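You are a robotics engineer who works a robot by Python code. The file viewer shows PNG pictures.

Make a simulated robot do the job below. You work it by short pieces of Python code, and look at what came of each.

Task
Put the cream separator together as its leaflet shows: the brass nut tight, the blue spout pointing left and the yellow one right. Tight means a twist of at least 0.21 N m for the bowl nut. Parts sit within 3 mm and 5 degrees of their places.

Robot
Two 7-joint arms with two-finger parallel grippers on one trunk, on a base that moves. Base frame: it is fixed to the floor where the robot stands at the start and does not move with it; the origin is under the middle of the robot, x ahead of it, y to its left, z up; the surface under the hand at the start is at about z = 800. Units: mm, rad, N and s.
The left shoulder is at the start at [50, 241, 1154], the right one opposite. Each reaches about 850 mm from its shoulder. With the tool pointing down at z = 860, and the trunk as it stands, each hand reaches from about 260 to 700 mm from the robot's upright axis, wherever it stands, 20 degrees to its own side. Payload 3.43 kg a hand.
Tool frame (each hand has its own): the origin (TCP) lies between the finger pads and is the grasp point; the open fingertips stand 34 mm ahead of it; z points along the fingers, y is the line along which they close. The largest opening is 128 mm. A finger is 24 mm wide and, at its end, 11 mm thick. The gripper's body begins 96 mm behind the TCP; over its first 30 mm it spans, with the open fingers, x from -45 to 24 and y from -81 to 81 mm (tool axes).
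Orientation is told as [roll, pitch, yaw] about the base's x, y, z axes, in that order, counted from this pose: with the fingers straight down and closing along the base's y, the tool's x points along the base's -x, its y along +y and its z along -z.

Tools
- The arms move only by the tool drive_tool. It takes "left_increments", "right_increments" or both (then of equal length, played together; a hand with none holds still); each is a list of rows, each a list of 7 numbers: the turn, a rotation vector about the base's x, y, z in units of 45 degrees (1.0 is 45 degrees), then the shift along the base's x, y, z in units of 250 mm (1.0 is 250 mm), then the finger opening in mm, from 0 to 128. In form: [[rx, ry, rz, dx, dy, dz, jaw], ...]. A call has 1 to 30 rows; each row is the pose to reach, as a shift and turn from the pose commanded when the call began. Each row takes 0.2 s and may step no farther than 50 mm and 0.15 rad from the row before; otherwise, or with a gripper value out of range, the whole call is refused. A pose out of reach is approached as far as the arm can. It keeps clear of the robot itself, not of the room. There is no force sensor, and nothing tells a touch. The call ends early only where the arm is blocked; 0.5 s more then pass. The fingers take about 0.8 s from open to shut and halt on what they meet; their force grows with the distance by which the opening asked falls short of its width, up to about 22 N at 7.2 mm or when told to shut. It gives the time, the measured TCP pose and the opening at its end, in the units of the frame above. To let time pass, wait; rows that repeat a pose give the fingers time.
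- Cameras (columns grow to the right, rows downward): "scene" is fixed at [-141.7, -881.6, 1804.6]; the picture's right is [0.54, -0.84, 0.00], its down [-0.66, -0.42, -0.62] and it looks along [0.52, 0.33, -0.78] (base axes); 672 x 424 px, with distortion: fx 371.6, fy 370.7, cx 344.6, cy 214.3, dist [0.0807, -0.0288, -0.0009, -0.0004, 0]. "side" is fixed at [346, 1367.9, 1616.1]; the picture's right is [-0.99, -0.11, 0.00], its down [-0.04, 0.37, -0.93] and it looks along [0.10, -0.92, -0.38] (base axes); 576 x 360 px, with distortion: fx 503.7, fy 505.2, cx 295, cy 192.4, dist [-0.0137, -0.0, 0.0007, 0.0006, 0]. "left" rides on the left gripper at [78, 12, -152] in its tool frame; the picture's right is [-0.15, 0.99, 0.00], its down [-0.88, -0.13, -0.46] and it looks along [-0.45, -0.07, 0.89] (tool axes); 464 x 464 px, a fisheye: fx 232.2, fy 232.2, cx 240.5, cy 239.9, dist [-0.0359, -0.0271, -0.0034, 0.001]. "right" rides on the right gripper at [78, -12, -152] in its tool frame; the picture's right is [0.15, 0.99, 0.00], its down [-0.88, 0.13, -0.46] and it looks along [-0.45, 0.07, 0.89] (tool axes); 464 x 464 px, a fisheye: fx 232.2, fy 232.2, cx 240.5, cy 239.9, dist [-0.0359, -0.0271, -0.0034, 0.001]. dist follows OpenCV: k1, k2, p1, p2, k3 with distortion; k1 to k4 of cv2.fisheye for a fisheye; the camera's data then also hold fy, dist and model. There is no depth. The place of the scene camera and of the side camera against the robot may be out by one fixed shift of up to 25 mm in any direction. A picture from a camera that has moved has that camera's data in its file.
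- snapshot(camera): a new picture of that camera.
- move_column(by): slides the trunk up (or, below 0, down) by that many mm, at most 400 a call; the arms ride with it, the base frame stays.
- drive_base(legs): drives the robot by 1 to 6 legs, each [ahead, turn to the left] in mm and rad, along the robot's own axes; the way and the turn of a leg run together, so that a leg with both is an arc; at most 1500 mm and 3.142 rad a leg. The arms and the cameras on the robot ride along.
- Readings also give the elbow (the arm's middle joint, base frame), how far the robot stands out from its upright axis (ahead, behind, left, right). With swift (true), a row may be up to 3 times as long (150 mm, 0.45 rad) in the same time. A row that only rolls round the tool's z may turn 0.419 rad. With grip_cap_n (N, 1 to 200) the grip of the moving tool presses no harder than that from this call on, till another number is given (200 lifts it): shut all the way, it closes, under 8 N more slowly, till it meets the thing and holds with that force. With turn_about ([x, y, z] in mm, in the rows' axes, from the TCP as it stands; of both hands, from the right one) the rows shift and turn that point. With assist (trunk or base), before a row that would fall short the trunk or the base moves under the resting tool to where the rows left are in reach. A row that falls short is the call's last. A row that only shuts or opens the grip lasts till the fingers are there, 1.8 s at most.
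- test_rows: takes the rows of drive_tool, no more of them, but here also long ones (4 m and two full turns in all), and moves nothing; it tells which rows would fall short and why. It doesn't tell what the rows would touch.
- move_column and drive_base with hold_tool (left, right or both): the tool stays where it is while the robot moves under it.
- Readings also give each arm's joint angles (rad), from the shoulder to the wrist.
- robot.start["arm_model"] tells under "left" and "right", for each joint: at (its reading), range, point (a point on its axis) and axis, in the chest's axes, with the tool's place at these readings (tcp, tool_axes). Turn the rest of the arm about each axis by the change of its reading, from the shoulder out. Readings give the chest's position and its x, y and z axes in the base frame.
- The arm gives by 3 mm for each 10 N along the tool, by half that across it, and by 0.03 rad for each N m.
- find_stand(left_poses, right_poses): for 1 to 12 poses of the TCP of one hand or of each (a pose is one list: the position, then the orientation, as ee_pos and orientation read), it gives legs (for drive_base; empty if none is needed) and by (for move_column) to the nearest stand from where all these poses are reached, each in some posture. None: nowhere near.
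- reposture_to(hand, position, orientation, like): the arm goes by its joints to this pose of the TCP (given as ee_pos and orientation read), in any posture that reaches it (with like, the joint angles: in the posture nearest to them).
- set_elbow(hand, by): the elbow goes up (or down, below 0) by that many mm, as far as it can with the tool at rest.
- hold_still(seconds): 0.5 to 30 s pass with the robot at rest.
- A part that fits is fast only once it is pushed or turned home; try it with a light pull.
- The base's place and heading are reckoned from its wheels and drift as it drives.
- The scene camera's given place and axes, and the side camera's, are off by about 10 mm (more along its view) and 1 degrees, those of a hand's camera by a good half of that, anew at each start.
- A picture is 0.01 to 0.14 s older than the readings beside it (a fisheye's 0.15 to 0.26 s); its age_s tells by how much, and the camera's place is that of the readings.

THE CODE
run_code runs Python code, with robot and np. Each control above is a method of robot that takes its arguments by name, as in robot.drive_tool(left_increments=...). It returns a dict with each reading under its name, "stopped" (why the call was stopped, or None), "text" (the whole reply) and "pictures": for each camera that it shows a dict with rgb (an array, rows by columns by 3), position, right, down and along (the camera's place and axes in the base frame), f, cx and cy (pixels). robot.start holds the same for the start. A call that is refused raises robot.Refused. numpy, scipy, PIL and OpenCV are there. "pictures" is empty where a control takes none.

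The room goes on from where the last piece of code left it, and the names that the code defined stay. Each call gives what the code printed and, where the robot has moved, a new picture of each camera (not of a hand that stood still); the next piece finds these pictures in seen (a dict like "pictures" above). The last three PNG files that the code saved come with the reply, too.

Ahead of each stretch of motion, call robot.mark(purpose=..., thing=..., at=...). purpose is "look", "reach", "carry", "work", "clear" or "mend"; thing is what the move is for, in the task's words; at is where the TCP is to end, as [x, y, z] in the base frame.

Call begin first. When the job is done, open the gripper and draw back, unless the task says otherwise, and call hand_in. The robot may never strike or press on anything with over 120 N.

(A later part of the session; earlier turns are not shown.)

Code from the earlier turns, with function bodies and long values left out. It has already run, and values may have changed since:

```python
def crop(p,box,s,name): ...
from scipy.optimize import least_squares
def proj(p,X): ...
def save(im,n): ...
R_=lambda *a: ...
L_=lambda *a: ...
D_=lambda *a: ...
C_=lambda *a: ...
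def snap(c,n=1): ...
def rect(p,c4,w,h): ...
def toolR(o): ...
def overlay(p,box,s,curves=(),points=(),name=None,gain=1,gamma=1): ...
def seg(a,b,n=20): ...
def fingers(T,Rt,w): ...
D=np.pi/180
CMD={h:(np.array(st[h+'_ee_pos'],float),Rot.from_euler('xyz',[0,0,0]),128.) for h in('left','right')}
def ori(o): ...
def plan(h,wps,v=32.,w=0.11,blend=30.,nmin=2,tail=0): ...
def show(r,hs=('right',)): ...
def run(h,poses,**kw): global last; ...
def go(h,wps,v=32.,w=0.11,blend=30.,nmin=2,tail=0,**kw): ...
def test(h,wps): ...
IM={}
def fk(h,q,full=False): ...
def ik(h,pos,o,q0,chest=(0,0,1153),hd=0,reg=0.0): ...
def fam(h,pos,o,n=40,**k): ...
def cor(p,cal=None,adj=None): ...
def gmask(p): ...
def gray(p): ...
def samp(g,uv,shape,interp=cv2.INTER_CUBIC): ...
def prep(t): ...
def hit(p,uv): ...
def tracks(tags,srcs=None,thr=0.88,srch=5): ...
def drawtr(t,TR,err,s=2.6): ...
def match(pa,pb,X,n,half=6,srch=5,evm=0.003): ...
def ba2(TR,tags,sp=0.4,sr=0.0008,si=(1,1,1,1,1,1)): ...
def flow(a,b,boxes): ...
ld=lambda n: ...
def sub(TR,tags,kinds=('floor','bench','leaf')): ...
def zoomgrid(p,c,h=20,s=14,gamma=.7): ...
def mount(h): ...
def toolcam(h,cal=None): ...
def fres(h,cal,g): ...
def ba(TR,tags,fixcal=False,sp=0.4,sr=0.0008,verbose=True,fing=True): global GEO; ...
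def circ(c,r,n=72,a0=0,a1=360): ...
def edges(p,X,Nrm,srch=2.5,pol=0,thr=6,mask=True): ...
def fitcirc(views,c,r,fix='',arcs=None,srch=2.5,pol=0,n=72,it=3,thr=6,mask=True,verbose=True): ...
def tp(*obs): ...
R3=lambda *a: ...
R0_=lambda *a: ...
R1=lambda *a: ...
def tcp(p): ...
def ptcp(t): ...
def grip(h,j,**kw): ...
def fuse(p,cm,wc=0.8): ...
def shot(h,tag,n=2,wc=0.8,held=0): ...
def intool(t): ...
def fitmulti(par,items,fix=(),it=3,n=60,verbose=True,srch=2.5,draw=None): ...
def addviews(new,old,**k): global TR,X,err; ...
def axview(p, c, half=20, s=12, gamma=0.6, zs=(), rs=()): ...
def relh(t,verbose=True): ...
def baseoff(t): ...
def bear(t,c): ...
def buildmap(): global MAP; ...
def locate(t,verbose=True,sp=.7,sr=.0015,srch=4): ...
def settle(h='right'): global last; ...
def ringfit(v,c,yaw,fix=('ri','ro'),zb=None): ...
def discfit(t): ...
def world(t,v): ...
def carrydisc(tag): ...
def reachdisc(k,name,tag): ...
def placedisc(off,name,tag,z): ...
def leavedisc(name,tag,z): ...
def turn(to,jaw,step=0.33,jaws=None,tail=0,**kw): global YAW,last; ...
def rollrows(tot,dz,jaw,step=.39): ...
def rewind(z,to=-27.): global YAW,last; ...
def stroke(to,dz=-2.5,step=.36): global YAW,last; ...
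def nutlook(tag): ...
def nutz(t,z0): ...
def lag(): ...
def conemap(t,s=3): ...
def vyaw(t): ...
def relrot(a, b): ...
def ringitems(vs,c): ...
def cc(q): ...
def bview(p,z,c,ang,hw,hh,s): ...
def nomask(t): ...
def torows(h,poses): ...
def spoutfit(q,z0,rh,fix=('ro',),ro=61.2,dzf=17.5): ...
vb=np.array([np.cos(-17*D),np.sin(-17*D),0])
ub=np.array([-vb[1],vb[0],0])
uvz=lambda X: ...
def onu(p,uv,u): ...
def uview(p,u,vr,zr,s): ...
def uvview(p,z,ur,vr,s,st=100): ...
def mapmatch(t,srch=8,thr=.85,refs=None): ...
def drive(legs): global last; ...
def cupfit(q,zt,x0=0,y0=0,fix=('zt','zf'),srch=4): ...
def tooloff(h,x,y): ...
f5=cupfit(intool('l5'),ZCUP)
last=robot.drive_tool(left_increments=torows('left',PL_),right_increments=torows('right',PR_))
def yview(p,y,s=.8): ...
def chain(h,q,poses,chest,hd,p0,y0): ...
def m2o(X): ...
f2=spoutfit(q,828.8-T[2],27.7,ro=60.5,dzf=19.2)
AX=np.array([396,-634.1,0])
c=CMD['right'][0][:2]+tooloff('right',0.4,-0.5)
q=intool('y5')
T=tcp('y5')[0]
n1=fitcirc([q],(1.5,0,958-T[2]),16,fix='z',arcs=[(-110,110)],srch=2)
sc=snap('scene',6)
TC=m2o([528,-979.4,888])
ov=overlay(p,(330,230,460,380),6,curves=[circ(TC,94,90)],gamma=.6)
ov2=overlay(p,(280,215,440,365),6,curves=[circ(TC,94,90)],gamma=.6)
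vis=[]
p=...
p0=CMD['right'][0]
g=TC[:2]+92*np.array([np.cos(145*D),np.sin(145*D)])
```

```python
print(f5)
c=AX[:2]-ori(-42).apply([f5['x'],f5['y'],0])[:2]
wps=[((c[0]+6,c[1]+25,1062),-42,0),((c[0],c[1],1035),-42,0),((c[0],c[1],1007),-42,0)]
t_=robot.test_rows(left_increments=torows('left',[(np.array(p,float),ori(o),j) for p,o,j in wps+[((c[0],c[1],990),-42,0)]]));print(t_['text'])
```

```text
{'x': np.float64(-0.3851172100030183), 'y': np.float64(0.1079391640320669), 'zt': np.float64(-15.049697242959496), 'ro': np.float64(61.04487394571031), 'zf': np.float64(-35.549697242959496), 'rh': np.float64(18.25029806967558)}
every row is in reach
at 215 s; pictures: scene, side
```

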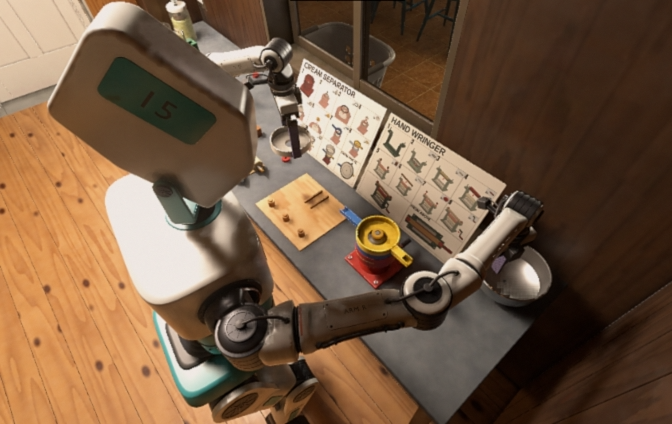

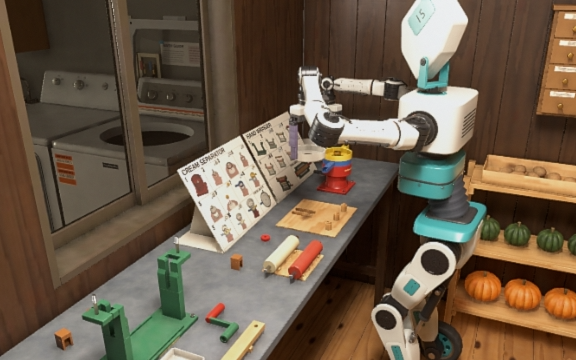

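```python
robot.mark(purpose='carry',thing='white float cup',at=[float(c[0]),float(c[1]),994])
go('left',wps,v=32,blend=25)
settle('left');shot('left','c1',4,held=80)
try: locate('c1',sp=1.2,sr=.002)
except Exception as e: print(e)
IM['c1']['_m']=gmask(IM['c1'])
q=intool('c1');T=tcp('c1')[0]
fc=cupfit(q,-15)
a=bview(q,958-T[2],(0,0),0,(95,85),85,4.5);save(a,'a.png')
print(world('c1',(fc['x'],fc['y'],-41)),AX)
shot('right','t1b',3);print(tcp('t1b')[0])
```

```text
left [395.3, -634.1, 1005.0] [ -0.06  -0.23 -41.83] w 119.1 cmd [ 396.214 -634.438 1007.   ] q [1.742, -0.059, -1.567, 1.216, -1.41, 1.62, -2.173]
t 218.6 stopped None base [3.9, -376.3, -0.424] chest [7.5, -375.2, 1169.6]
left [395.2, -634.1, 1005.1] [ -0.06  -0.23 -41.83] w 119.1 cmd [ 396.214 -634.438 1007.   ] q [1.742, -0.059, -1.567, 1.216, -1.41, 1.62, -2.173]
t 219.1 stopped None base [3.9, -376.3, -0.424] chest [7.5, -375.2, 1169.6]
c1 n 72 adj [ 0.121  0.041 -0.003 -0.771 -1.132  0.954] mad 0.08 tcp from camera [ 394.826 -634.557 1004.2  ] [ -0.082  -0.27  -41.835]
{'x': -0.21, 'y': 0.02, 'zt': -15.0, 'ro': 60.82, 'zf': -35.5, 'rh': 18.27} [(36, -0.02), (119, 0.02)] mad 0.15
[ 394.787 -634.577  963.199] [ 396.  -634.1    0. ]
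[ 455.972 -924.905  953.117]
at 219 s; pictures: scene, left, side, a.png
```

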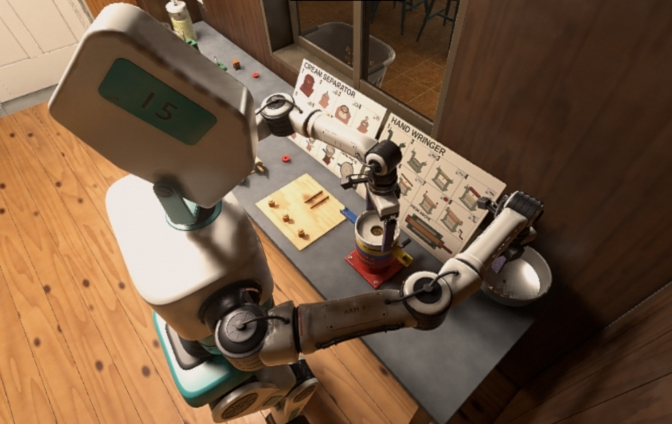

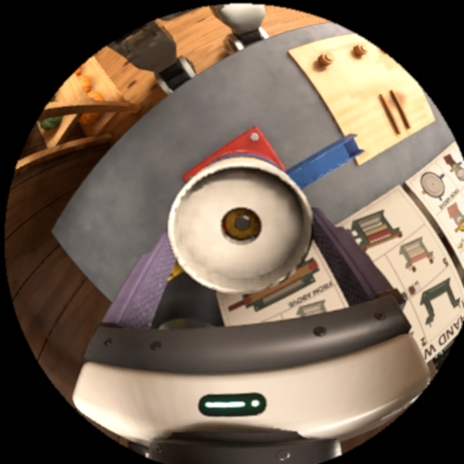

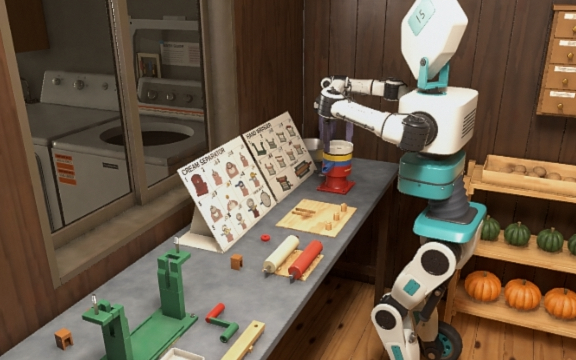

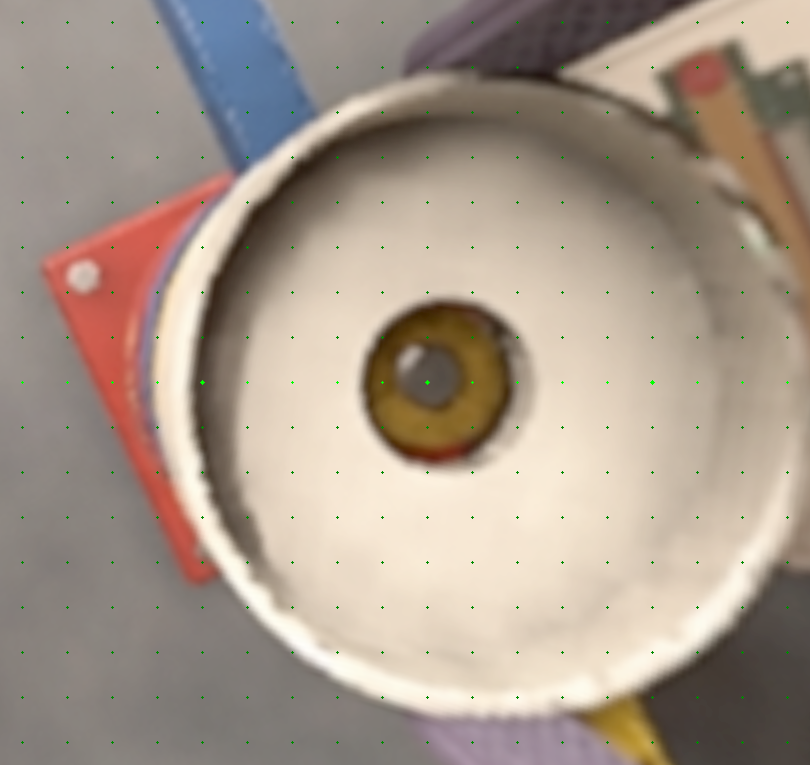

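```python
n2=fitcirc([q],(0.5,1.3,958-T[2]),7.8,fix='z',srch=2)
off=np.array([n2[0]-fc['x'],n2[1]-fc['y']]);print(off)
assert np.linalg.norm(off)<2.5
c=CMD['left'][0][:2]+tooloff('left',*off)
robot.mark(purpose='carry',thing='white float cup',at=[float(c[0]),float(c[1]),994])
go('left',[((c[0],c[1],1004),-42,0),((c[0],c[1],992.5),-42,0)],v=4,blend=1,tail=1)
settle('left');shot('left','c2',4,wc=1e-6,held=80)
try: locate('c2',sp=1.5,sr=.002)
except Exception as e: print(e)
IM['c2']['_m']=gmask(IM['c2'])
q=intool('c2');T=tcp('c2')[0]
fc=cupfit(q,-15);n2=fitcirc([q],(0,0,958-T[2]),7.8,fix='z',srch=2)
a=bview(q,958-T[2],(0,0),0,(95,85),85,4.5);save(a,'a.png')
crop(snap('side',4),(300,120,380,200),10,'b.png')
```

```text
circle [  0.94   1.33 -46.2    7.89] n [71] mad 0.19
[1.152 1.317]
left [398.5, -634.5, 994.8] [ -0.17  -0.23 -41.83] w 119.1 cmd [ 397.951 -634.23   992.5  ] q [1.724, -0.058, -1.58, 1.213, -1.422, 1.604, -2.18]
t 220.6 stopped None base [3.9, -376.3, -0.424] chest [7.1, -374.8, 1169.7]
left [398.5, -634.5, 994.8] [ -0.17  -0.29 -41.83] w 119.1 cmd [ 397.951 -634.23   992.5  ] q [1.724, -0.056, -1.58, 1.215, -1.422, 1.602, -2.18]
t 221.1 stopped None base [3.9, -376.3, -0.424] chest [7.2, -374.9, 1169.6]
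c2 n 68 adj [ 0.069  0.034 -0.052 -0.989 -0.721  0.817] mad 0.09 tcp from camera [ 397.395 -634.353  994.257] [ -0.201  -0.388 -41.905]
{'x': -0.36, 'y': 0.06, 'zt': -15.0, 'ro': 60.77, 'zf': -35.5, 'rh': 18.26} [(35, 0.07), (119, -0.01)] mad 0.12
circle [ -0.95  -0.26 -36.26   7.87] n [68] mad 0.17
at 221 s; pictures: scene, left, side, a.png, b.png
```

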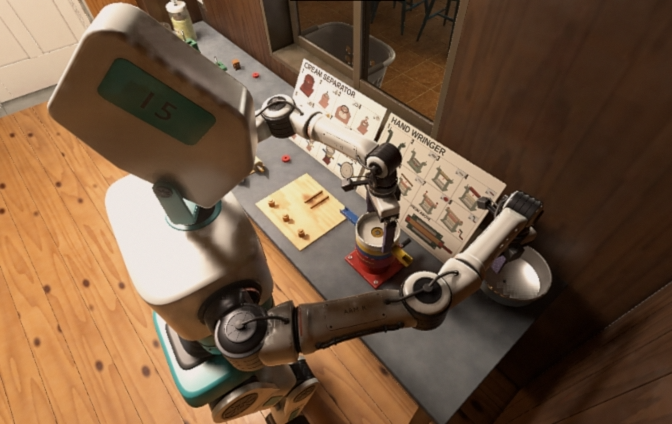

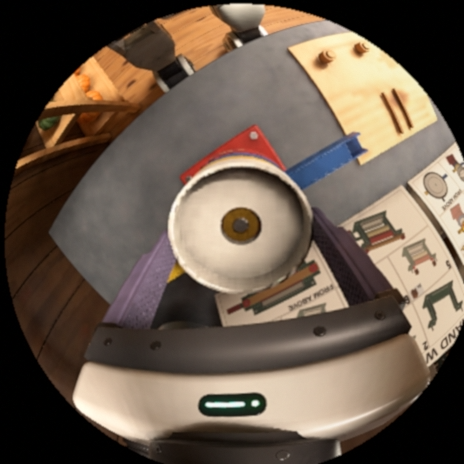

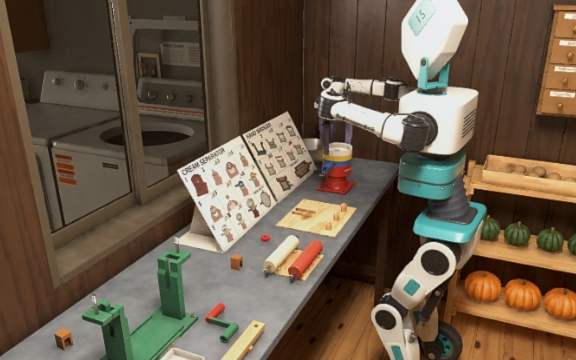

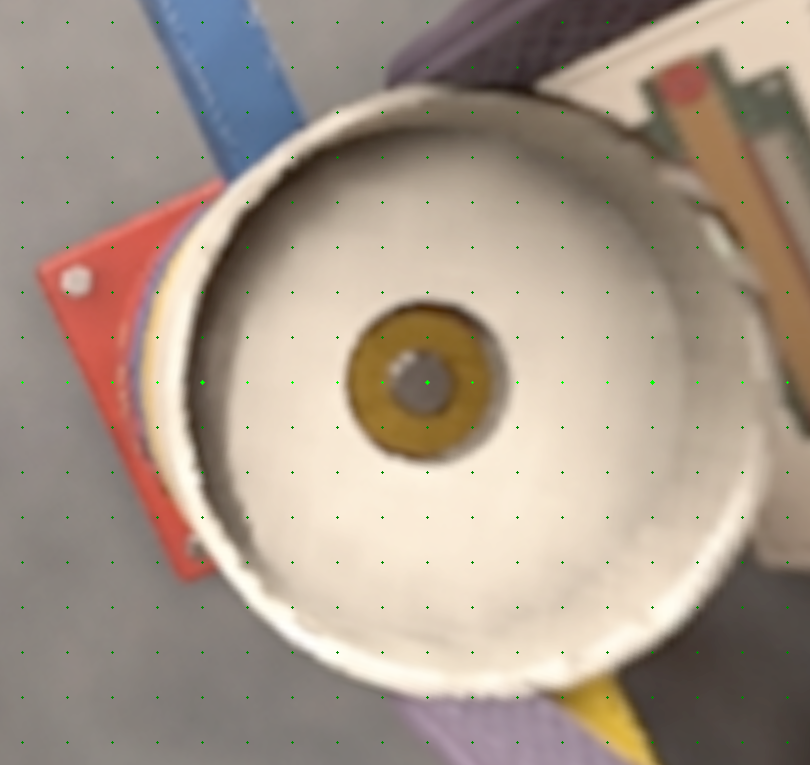

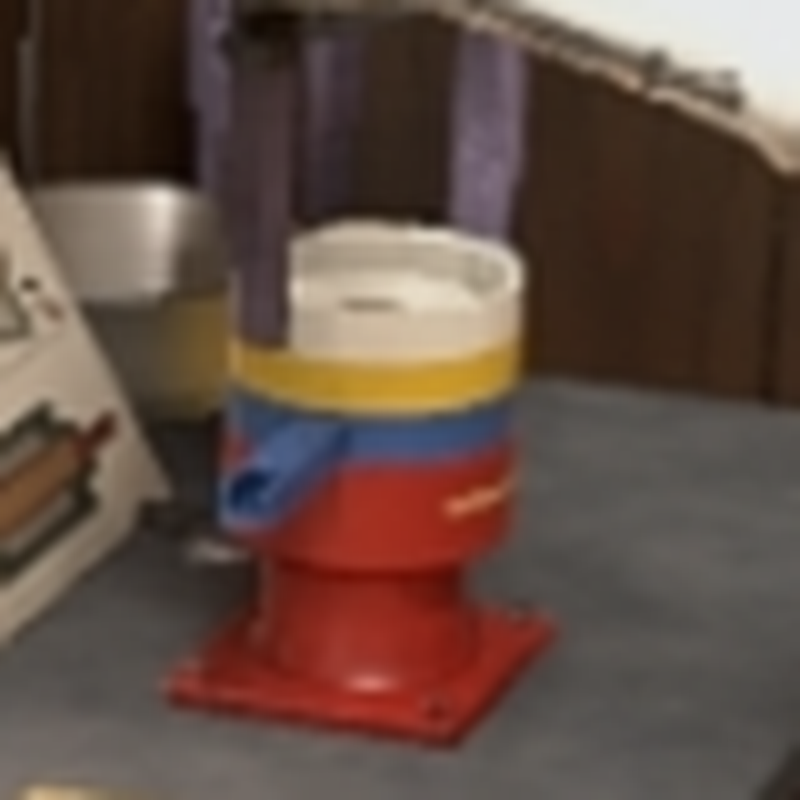

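```python
p0=CMD['left'][0]
robot.mark(purpose='clear',thing='white float cup',at=[470,-335,1040])
c=p0[:2]+tooloff('left',-0.3,-0.2)
go('left',[((c[0],c[1],995.6),-42,0)],v=4)
grip('left',128)
assert last['left_gripper_width']>126.5
go('left',[((c[0],c[1],1046),-42,128),((410,-575,1056),-40,128),((470,-335,1040),-30,128)],v=32,blend=14)
settle('left');shot('left','c3',4)
try: locate('c3',sp=1.5,sr=.003)
except Exception as e: print(e)
p=prep('c3')
a=axview(p,(AX[0],AX[1],950),half=95,s=4.5,gamma=.9)
b=axview(p,(AX[0],AX[1],950),half=95,s=4.5,gamma=.9,rs=[circ((AX[0],AX[1],z),60.7,60,0,175) for z in(914.4,936.3,958.5)]+[circ((AX[0],AX[1],980),60.7,90)])
save(np.hstack([a,b]),'a.png')
```

```text
left [398.3, -634.0, 994.2] [ -0.17  -0.29 -41.83] w 119.1 cmd [ 397.594 -634.178  995.6  ] q [1.724, -0.054, -1.578, 1.222, -1.422, 1.602, -2.175]
t 221.7 stopped None base [3.9, -376.3, -0.424] chest [7.6, -375.3, 1169.5]
left [398.3, -633.9, 994.1] [ -0.17  -0.29 -41.83] w 127.9 cmd [ 397.594 -634.178  995.6  ] q [1.724, -0.054, -1.58, 1.222, -1.422, 1.602, -2.175]
t 222.2 stopped None base [3.9, -376.3, -0.424] chest [7.5, -375.2, 1169.6]
left [470.9, -334.0, 1038.8] [ -0.11  -0.17 -30.02] w 127.9 cmd [ 470. -335. 1040.] q [1.813, 0.916, -1.508, 1.962, -1.335, 1.745, -2.176]
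t 225.4 stopped None base [3.9, -376.3, -0.424] chest [6.1, -374.5, 1167.3]
left [471.1, -334.2, 1038.7] [ -0.06  -0.17 -30.02] w 127.9 cmd [ 470. -335. 1040.] q [1.813, 0.915, -1.508, 1.96, -1.335, 1.747, -2.176]
t 225.9 stopped None base [3.9, -376.3, -0.424] chest [6.1, -374.4, 1167.3]
c3 n 86 adj [-0.144  0.027 -0.066 -0.334  0.828  0.669] mad 0.1 tcp from camera [ 471.35  -335.167 1038.876] [  0.028   0.035 -30.057]
at 226 s; pictures: scene, left, side, a.png
```

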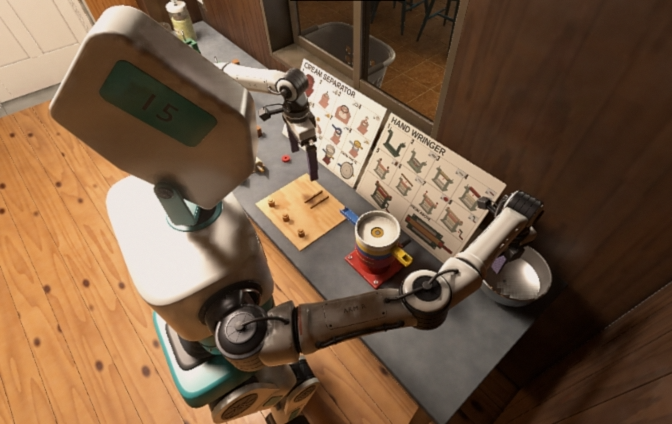

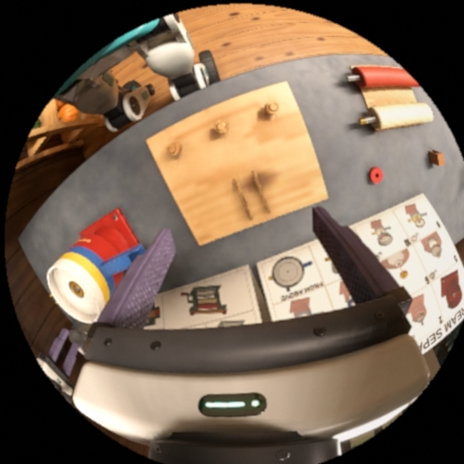

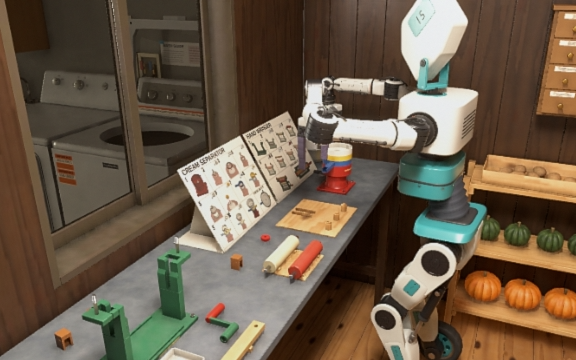

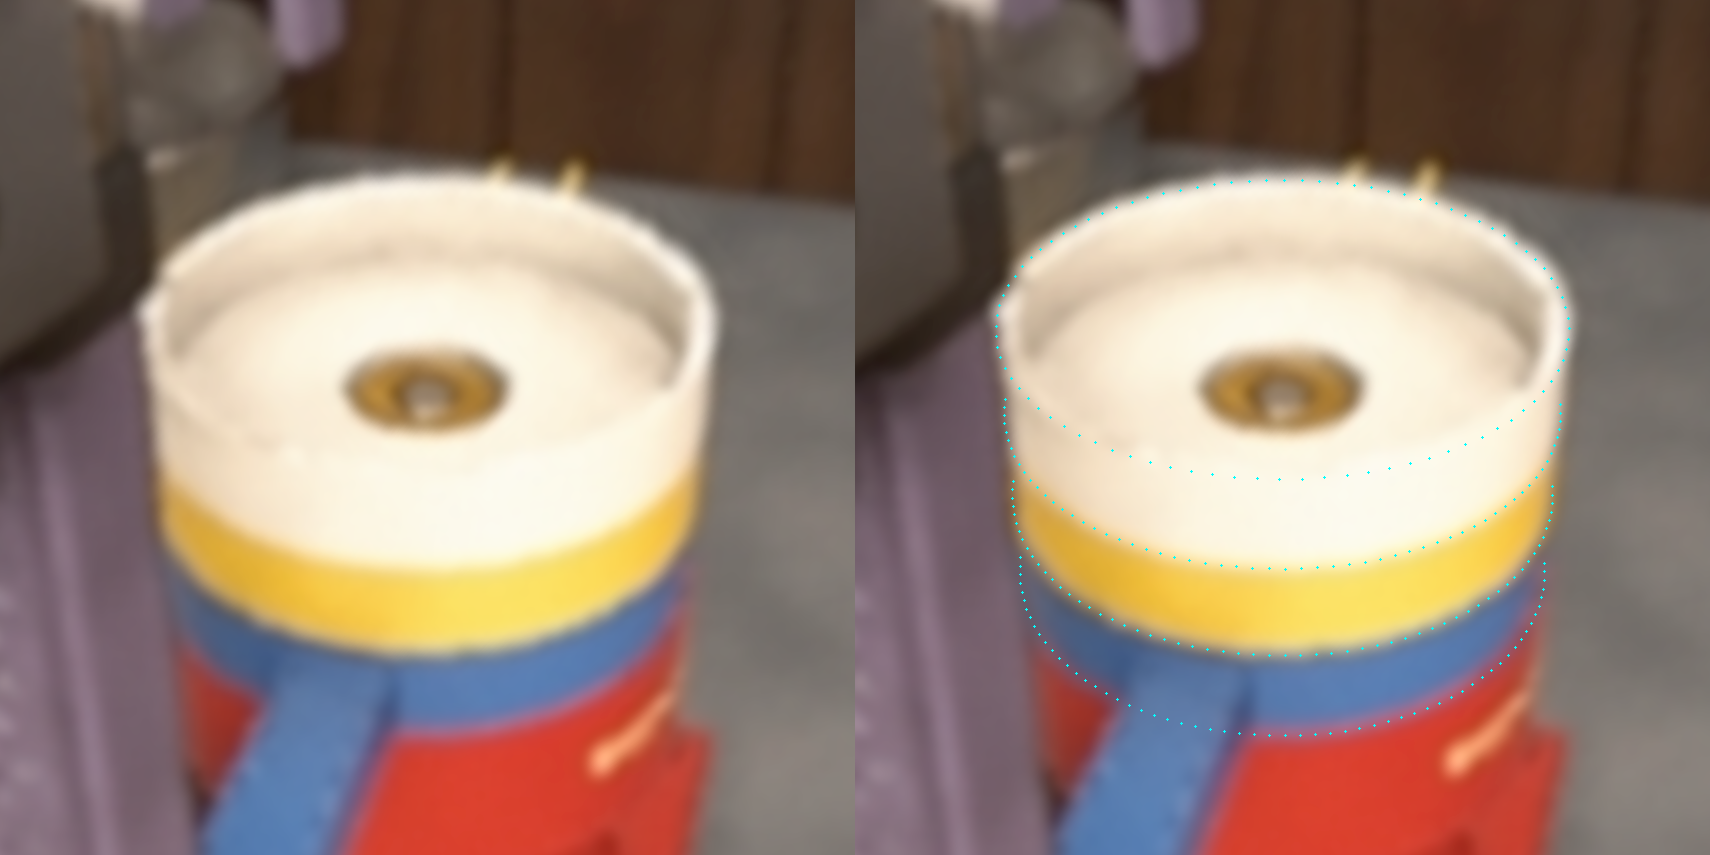

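```python
shot('right','t2',6)
for t in('t1','t1b','t2'):
    try: locate(t,sp=1.2,sr=.002)
    except Exception as e: print(t,e)
p=prep('t2')
ov=overlay(p,(225,125,400,300),5,curves=[circ(TC,94,90)],gamma=.6);ov0=overlay(p,(225,125,400,300),5,gamma=.6)
save(np.hstack([ov0,ov]),'a.png')
```

```text
t1 operands could not be broadcast together with shapes (1,0) (3,) 
t1b operands could not be broadcast together with shapes (1,0) (3,) 
t2 operands could not be broadcast together with shapes (1,0) (3,)
at 226 s; pictures: a.png
```

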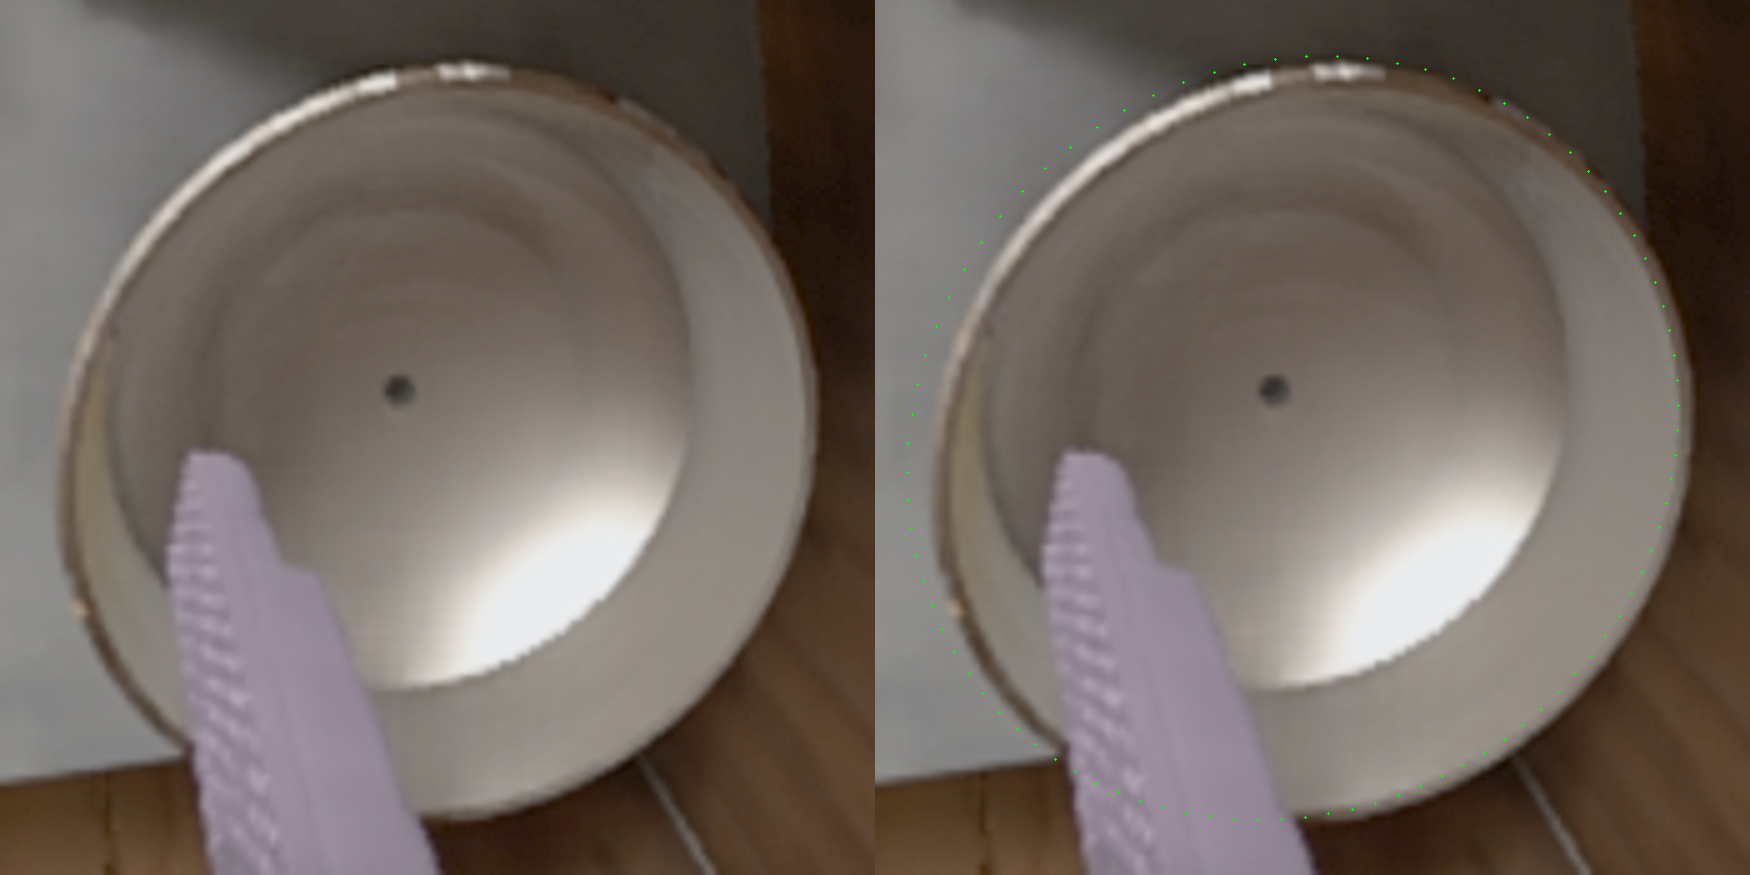

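```python
def px(pts,box,s,dx=0): return (np.array(pts,float)-[dx,0]+.5)/s-.5+box
obs={'t2':dict(rim=px([(57,480),(68,380),(105,295),(170,200),(260,118),(370,72),(470,63),(610,94),(730,180),(800,290),(819,400),(803,540),(745,650),(640,757),(470,821),(185,755),(100,655)],(225,125),5),
 brk=px([(107,430),(120,520),(165,585),(395,689),(500,667),(600,602),(665,510),(692,390),(670,265),(620,180)],(225,125),5)),
 'y1':dict(rim=px([(1400,220),(1480,211),(1560,226),(1630,285),(1658,400),(1620,540),(1530,680),(1420,772),(1200,300),(1300,250)],(280,215),6,780),brk=px([(1512,300),(1510,370),(1485,460),(1440,545),(1400,585)],(280,215),6,780)),
 'y2':dict(rim=px([(215,410),(330,352),(450,303),(550,285),(630,300),(668,360),(662,470),(610,590),(520,705),(400,803)],(330,230),6),brk=px([(520,340),(500,420),(450,520),(390,595),(340,640)],(330,230),6))}
PP={k:prep(k) for k in obs}
def dcurve(p,uv,C):
    c=proj(p,C);d=np.linalg.norm(uv[:,None]-c[None],axis=2);i=d.argmin(1);t=c[(i+1)%len(c)]-c[i-1];t/=np.linalg.norm(t,axis=1)[:,None]
    e=uv-c[i];return e[:,0]*t[:,1]-e[:,1]*t[:,0]
U=circ((0,0,0),1,360,0,359)
def res(x):
    r=[]
    for k in obs:
        r+=[dcurve(PP[k],obs[k]['rim'],np.array([x[0],x[1],x[2]])+U*x[3]),dcurve(PP[k],obs[k]['brk'],np.array([x[0],x[1],x[4]])+U*x[5])]
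    r.append((proj(PP['t2'],np.array([x[0],x[1],x[6]]))[0]-px([(399,390)],(225,125),5)[0])*3)
    return np.concatenate(r)
s=least_squares(res,[533,-979,888,92,835,86,815],loss='soft_l1',f_scale=.4,diff_step=1e-4);print(s.x,np.median(np.abs(s.fun)))
par=dict(x=s.x[0],y=s.x[1],zt=s.x[2],ro=s.x[3],zb=s.x[4],rb=s.x[5],ri=s.x[3]-4)
tk=fitmulti(par,[('t2','zt','ro',(-20,230),0),('t2','zb','rb',(-130,10),0),('t2','zb','rb',(120,170),0),('y1','zt','ro',(-70,20),0),('y1','zb','rb',(-60,0),0),('y2','zb','rb',(-60,0),0)],fix=('ri',),srch=1.2)
x=s.x;ims=[]
for k,box,sc_ in(('t2',(225,125,400,300),5),('y2',(325,230,460,405),5)):
    ims.append(overlay(PP[k],box,sc_,curves=[circ(x[:3],x[3],90),circ((x[0],x[1],x[4]),x[5],90),circ((x[0],x[1],x[4]-2),x[5]+4,60,40,200),circ((x[0],x[1],800),55,40)],gamma=.6))
save(np.hstack(ims),'a.png')
sd=snap('side',8);crop(sd,(295,125,365,195),12,'b.png')
```

```text
[ 536.297 -984.993  881.832   97.613  831.063   85.136  804.963] 0.3372522638261609
{'x': 536.47, 'y': -986.12, 'zt': 877.26, 'ro': 98.34, 'zb': 826.98, 'rb': 86.6, 'ri': 93.61} [(64, 0.01), (29, 0.01), (10, 0.03), (10, 0.31), (2, -0.8), (2, -0.56)] mad 0.18
at 226 s; pictures: a.png, b.png
```

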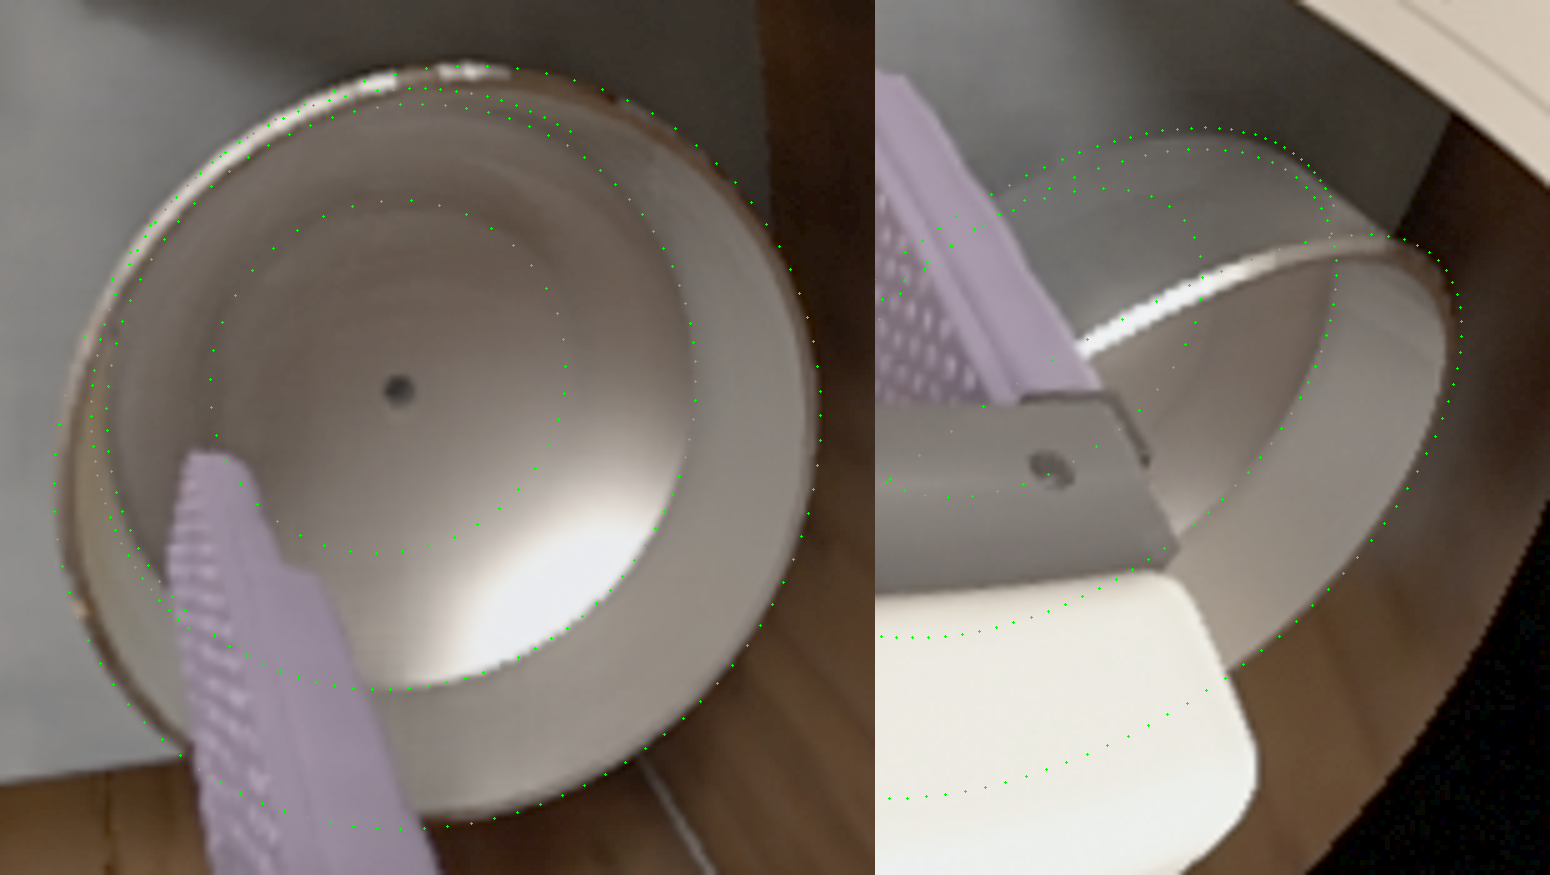

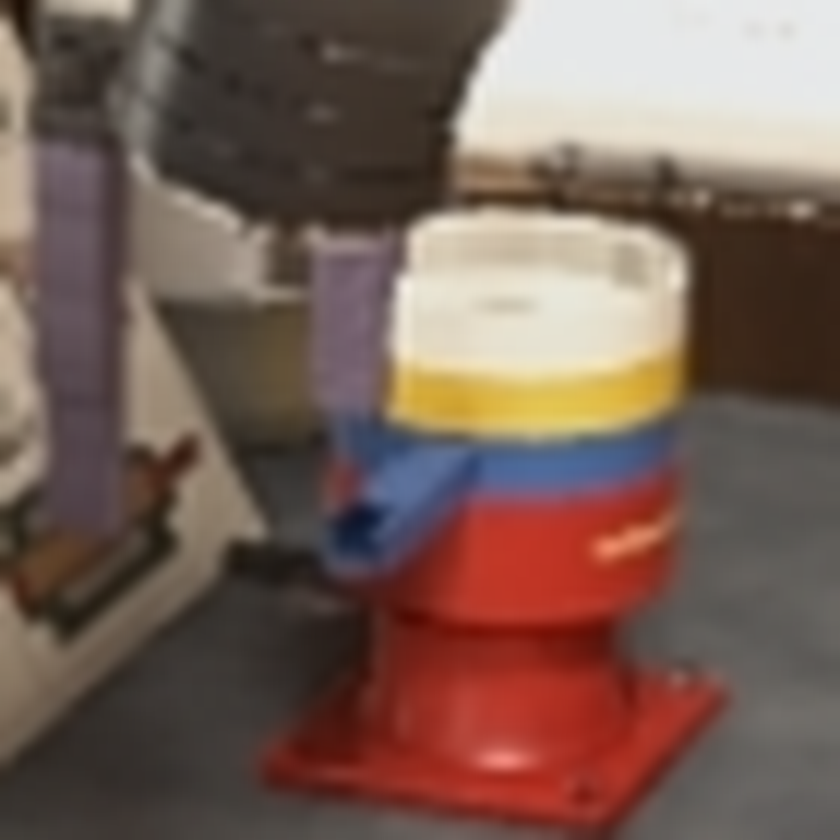

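```python
TK=np.array([536.3,-985.2,0]);er=np.array([np.cos(145*D),np.sin(145*D),0]);al=9.5
Rg=ori([al,0,-125]);tz=Rg.apply([0,0,-1])
G=TK+94.4*er+[0,0,874];pre=G-50*tz;print(G,pre,tz)
def tankw(u,v,l): return ub*u+vb*v+94.4*er+[0,0,874+l]
print(TK@ub,TK@vb,AX@ub,AX@vb)
u0,v0=TK@ub,TK@vb;u1,v1=AX@ub,AX@vb
test('right',[(pre,Rg,40),(G,Rg,40),(tankw(u0,v0,40),Rg,0),(tankw(u0,740,130),Rg,0),(tankw(-700,600,210),Rg,0),(tankw(u1,v1,210),Rg,0),(tankw(u1,v1,170),Rg,0),(tankw(u1,v1,174)-70*tz,Rg,40)])
q=np.array(last['right_joint angles']);ch=np.array(last['chest position']);pp=CMD['right'][0]
for P in[pre,G,tankw(u0,v0,40),tankw(u0,740,130),tankw(-700,600,210),tankw(u1,v1,210),tankw(u1,v1,170),tankw(u1,v1,174)-70*tz]:
    for s_ in np.linspace(0,1,5)[1:]: q,e,m,el=ik('right',pp+(P-pp)*s_,Rg,q,ch,-24.3)
    pp=P;print(P.round(),q.round(2),round(e,3),round(m,2),np.round([el@ub,el@vb,el[2]]))
```

```text
[ 458.972 -931.054  874.   ] [ 452.212 -926.321  923.314] [ 0.135 -0.095 -0.986]
-785.3525003319788 800.9108441158161 -490.61365068595705 564.0895813260494
every row is in reach
[ 452. -926.  923.] [ 1.6   0.64 -1.66  1.03 -1.61  1.38 -0.98] 0.0 0.63 [-802.  372. 1172.]
[ 459. -931.  874.] [ 1.51  0.59 -1.68  0.94 -1.62  1.29 -1.01] 0.0 0.72 [-791.  380. 1149.]
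[ 459. -931.  914.] [ 1.58  0.6  -1.66  0.97 -1.6   1.36 -1.01] 0.0 0.65 [-794.  378. 1167.]
[ 401. -913. 1004.] [ 1.75  0.81 -1.63  1.33 -1.57  1.54 -0.87] 0.0 0.47 [-840.  330. 1207.]
[ 292. -791. 1084.] [ 1.95  0.99 -1.53  1.95 -1.39  1.75 -0.41] 0.0 0.25 [-870.  275. 1237.]
[ 319. -580. 1084.] [ 1.99  0.42 -1.5   1.97 -1.28  1.67  0.18] 0.0 0.34 [-744.  383. 1288.]
[ 319. -580. 1044.] [ 1.93  0.43 -1.56  2.03 -1.37  1.6   0.21] 0.0 0.4 [-746.  389. 1270.]
[ 309. -573. 1117.] [ 2.05  0.41 -1.45  1.94 -1.21  1.72  0.18] 0.0 0.29 [-739.  377. 1305.]
at 226 s; pictures: scene, side
```

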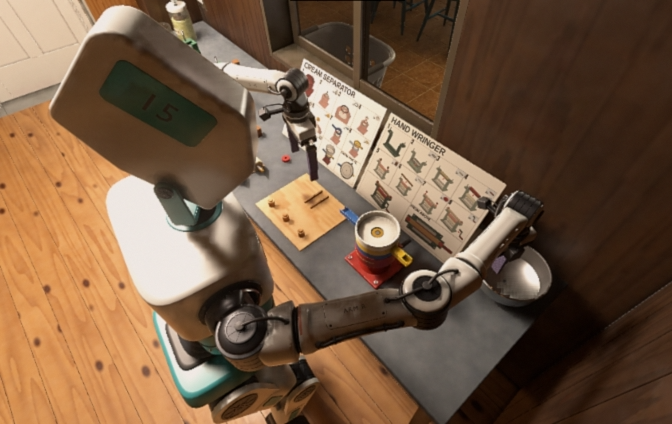

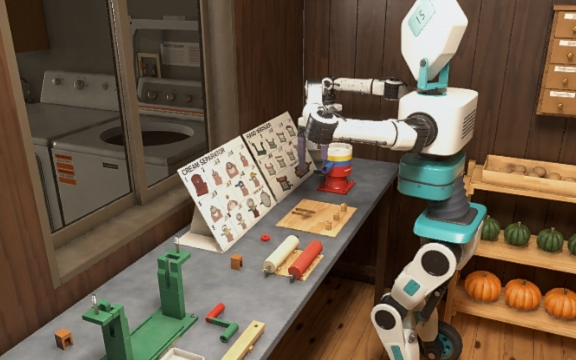

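```python
robot.mark(purpose='reach',thing='steel tank',at=[float(x) for x in G])
go('right',[(pre+[0,0,4],Rg,42),(G,Rg,34)],v=18,w=.07,blend=10)
settle('right');shot('right','t3',5)
p=prep('t3');x=s.x
ov=overlay(p,(205,90,425,310),4,curves=[circ(x[:3],x[3],90),circ((x[0],x[1],x[4]),x[5],90)],points=[np.array([[x[0],x[1],x[6]]])],gamma=.6);ov0=overlay(p,(205,90,425,310),4,gamma=.6)
save(np.hstack([ov0,ov]),'a.png');print(tcp('t3')[0])
```

```text
right [459.1, -933.3, 873.7] [   9.05   -0.34 -124.96] w 33.7 cmd [ 458.972 -931.054  874.   ] q [1.503, 0.6, -1.665, 0.944, -1.627, 1.297, -1.016]
t 228.4 stopped None base [3.9, -376.3, -0.424] chest [6.1, -374.4, 1167.3]
right [459.1, -933.4, 873.8] [   9.05   -0.34 -124.96] w 33.7 cmd [ 458.972 -931.054  874.   ] q [1.503, 0.6, -1.665, 0.944, -1.627, 1.297, -1.016]
t 228.9 stopped None base [3.9, -376.3, -0.424] chest [6.1, -374.4, 1167.3]
[ 459.669 -931.968  872.968]
at 229 s; pictures: scene, right, side, a.png
```

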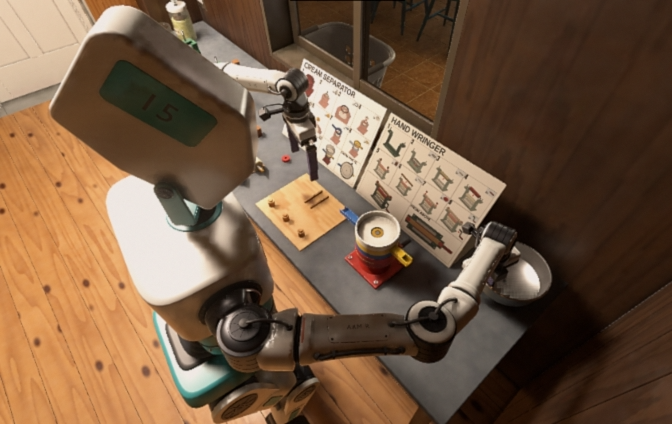

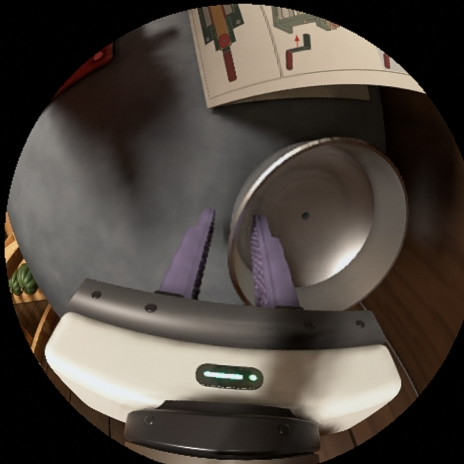

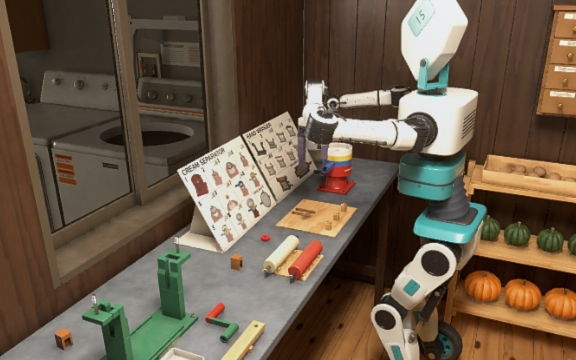

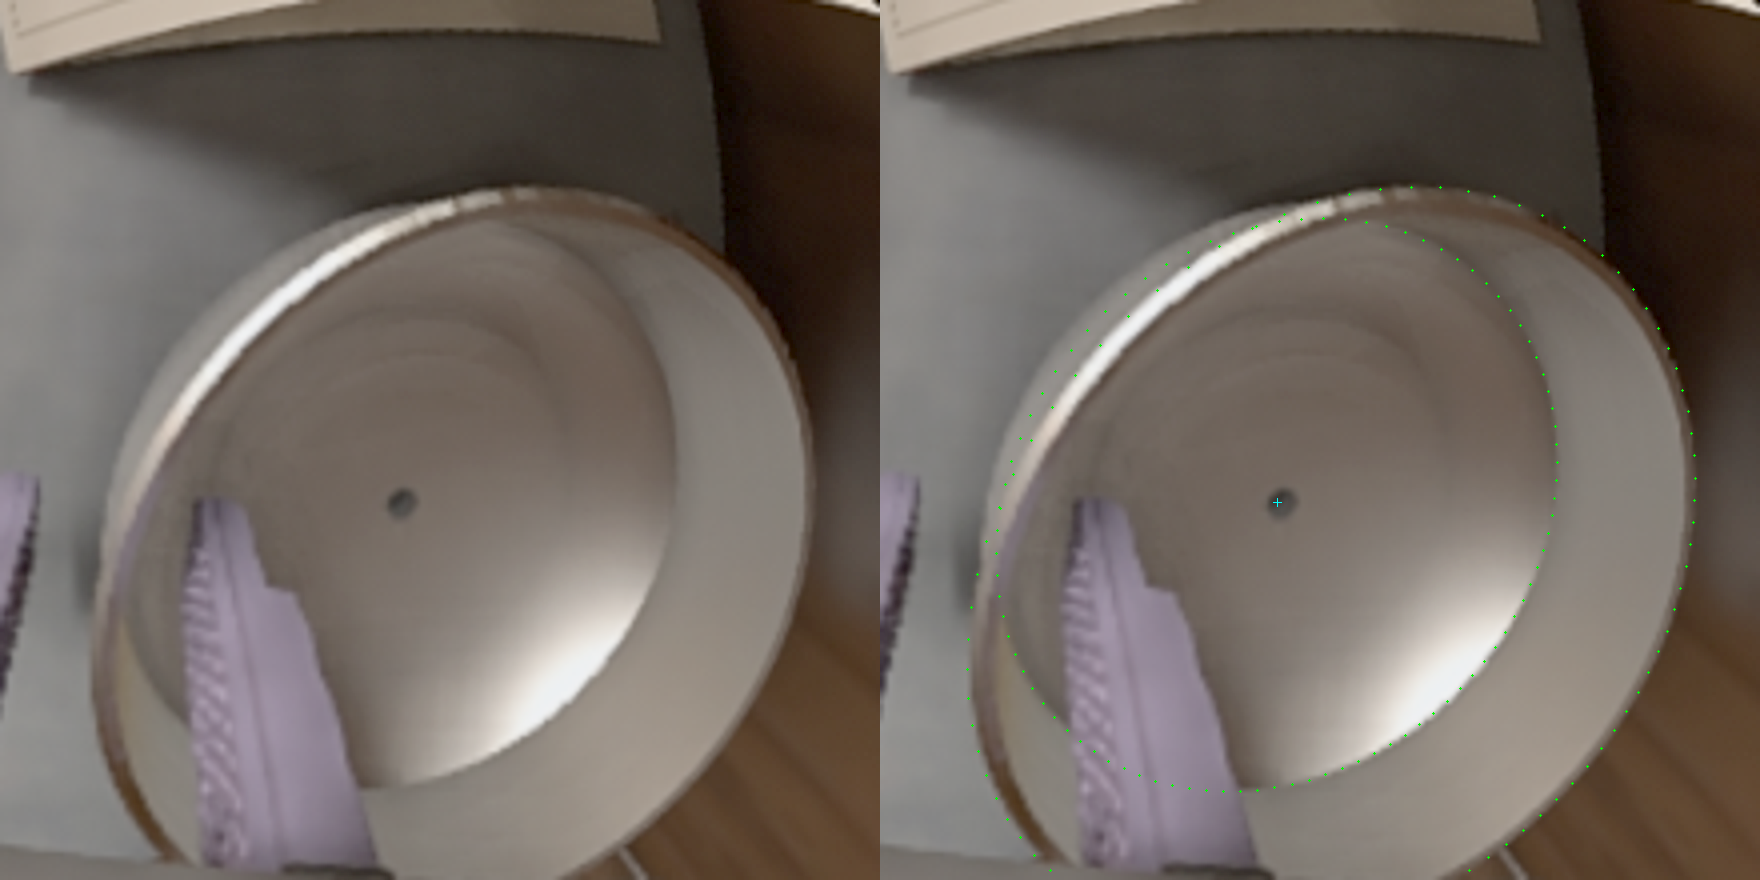

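```python
obs['t3']=dict(rim=px([(92,680),(100,590),(150,440),(230,335),(330,248),(430,203),(530,186),(640,203),(730,260),(790,345),(814,470),(800,590),(760,700),(700,785),(620,848),(110,785),(145,860)],(205,90),4),
 brk=px([(125,630),(150,685),(182,718),(370,787),(470,770),(570,705),(640,615),(677,490),(660,360),(610,275),(540,228)],(205,90),4));PP['t3']=prep('t3')
def res(x):
    r=[]
    for k in obs:
        w=1 if k[0]=='t' else .5
        r+=[w*dcurve(PP[k],obs[k]['rim'],np.array([x[0],x[1],x[2]])+U*x[3]),w*dcurve(PP[k],obs[k]['brk'],np.array([x[0],x[1],x[4]])+U*x[5])]
    r.append((proj(PP['t2'],np.array([x[0],x[1],x[6]]))[0]-px([(399,390)],(225,125),5)[0])*3)
    r.append((proj(PP['t3'],np.array([x[0],x[1],x[6]]))[0]-px([(401,502)],(205,90),4)[0])*3)
    return np.concatenate(r)
s=least_squares(res,s.x,loss='soft_l1',f_scale=.4,diff_step=1e-4);print(s.x,np.median(np.abs(s.fun)))
grip('right',0);settle('right');shot('right','t4',5,wc=1e-6)
p=prep('t4');x=s.x
ov=overlay(p,(205,90,425,310),4,curves=[circ(x[:3],x[3],90),circ((x[0],x[1],x[4]),x[5],90)],points=[np.array([[x[0],x[1],x[6]]])],gamma=.6);ov0=overlay(p,(205,90,425,310),4,gamma=.6)
save(np.hstack([ov0,ov]),'a.png');print(tcp('t4')[0])
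```

```text
[ 536.626 -984.361  882.401   97.343  831.481   85.574  807.061] 0.31814923404471074
right [459.3, -932.3, 872.4] [   8.77   -0.23 -125.02] w 3.3 cmd [ 458.972 -931.054  874.   ] q [1.504, 0.593, -1.663, 0.934, -1.621, 1.306, -1.019]
t 230.4 stopped None base [3.9, -376.3, -0.424] chest [6.3, -374.6, 1167.3]
right [459.4, -932.4, 872.6] [   8.77   -0.23 -125.02] w 3.3 cmd [ 458.972 -931.054  874.   ] q [1.504, 0.593, -1.663, 0.934, -1.621, 1.306, -1.021]
t 230.9 stopped None base [3.9, -376.3, -0.424] chest [6.3, -374.6, 1167.3]
[ 459.896 -931.669  872.4  ]
at 231 s; pictures: scene, right, side, a.png
```

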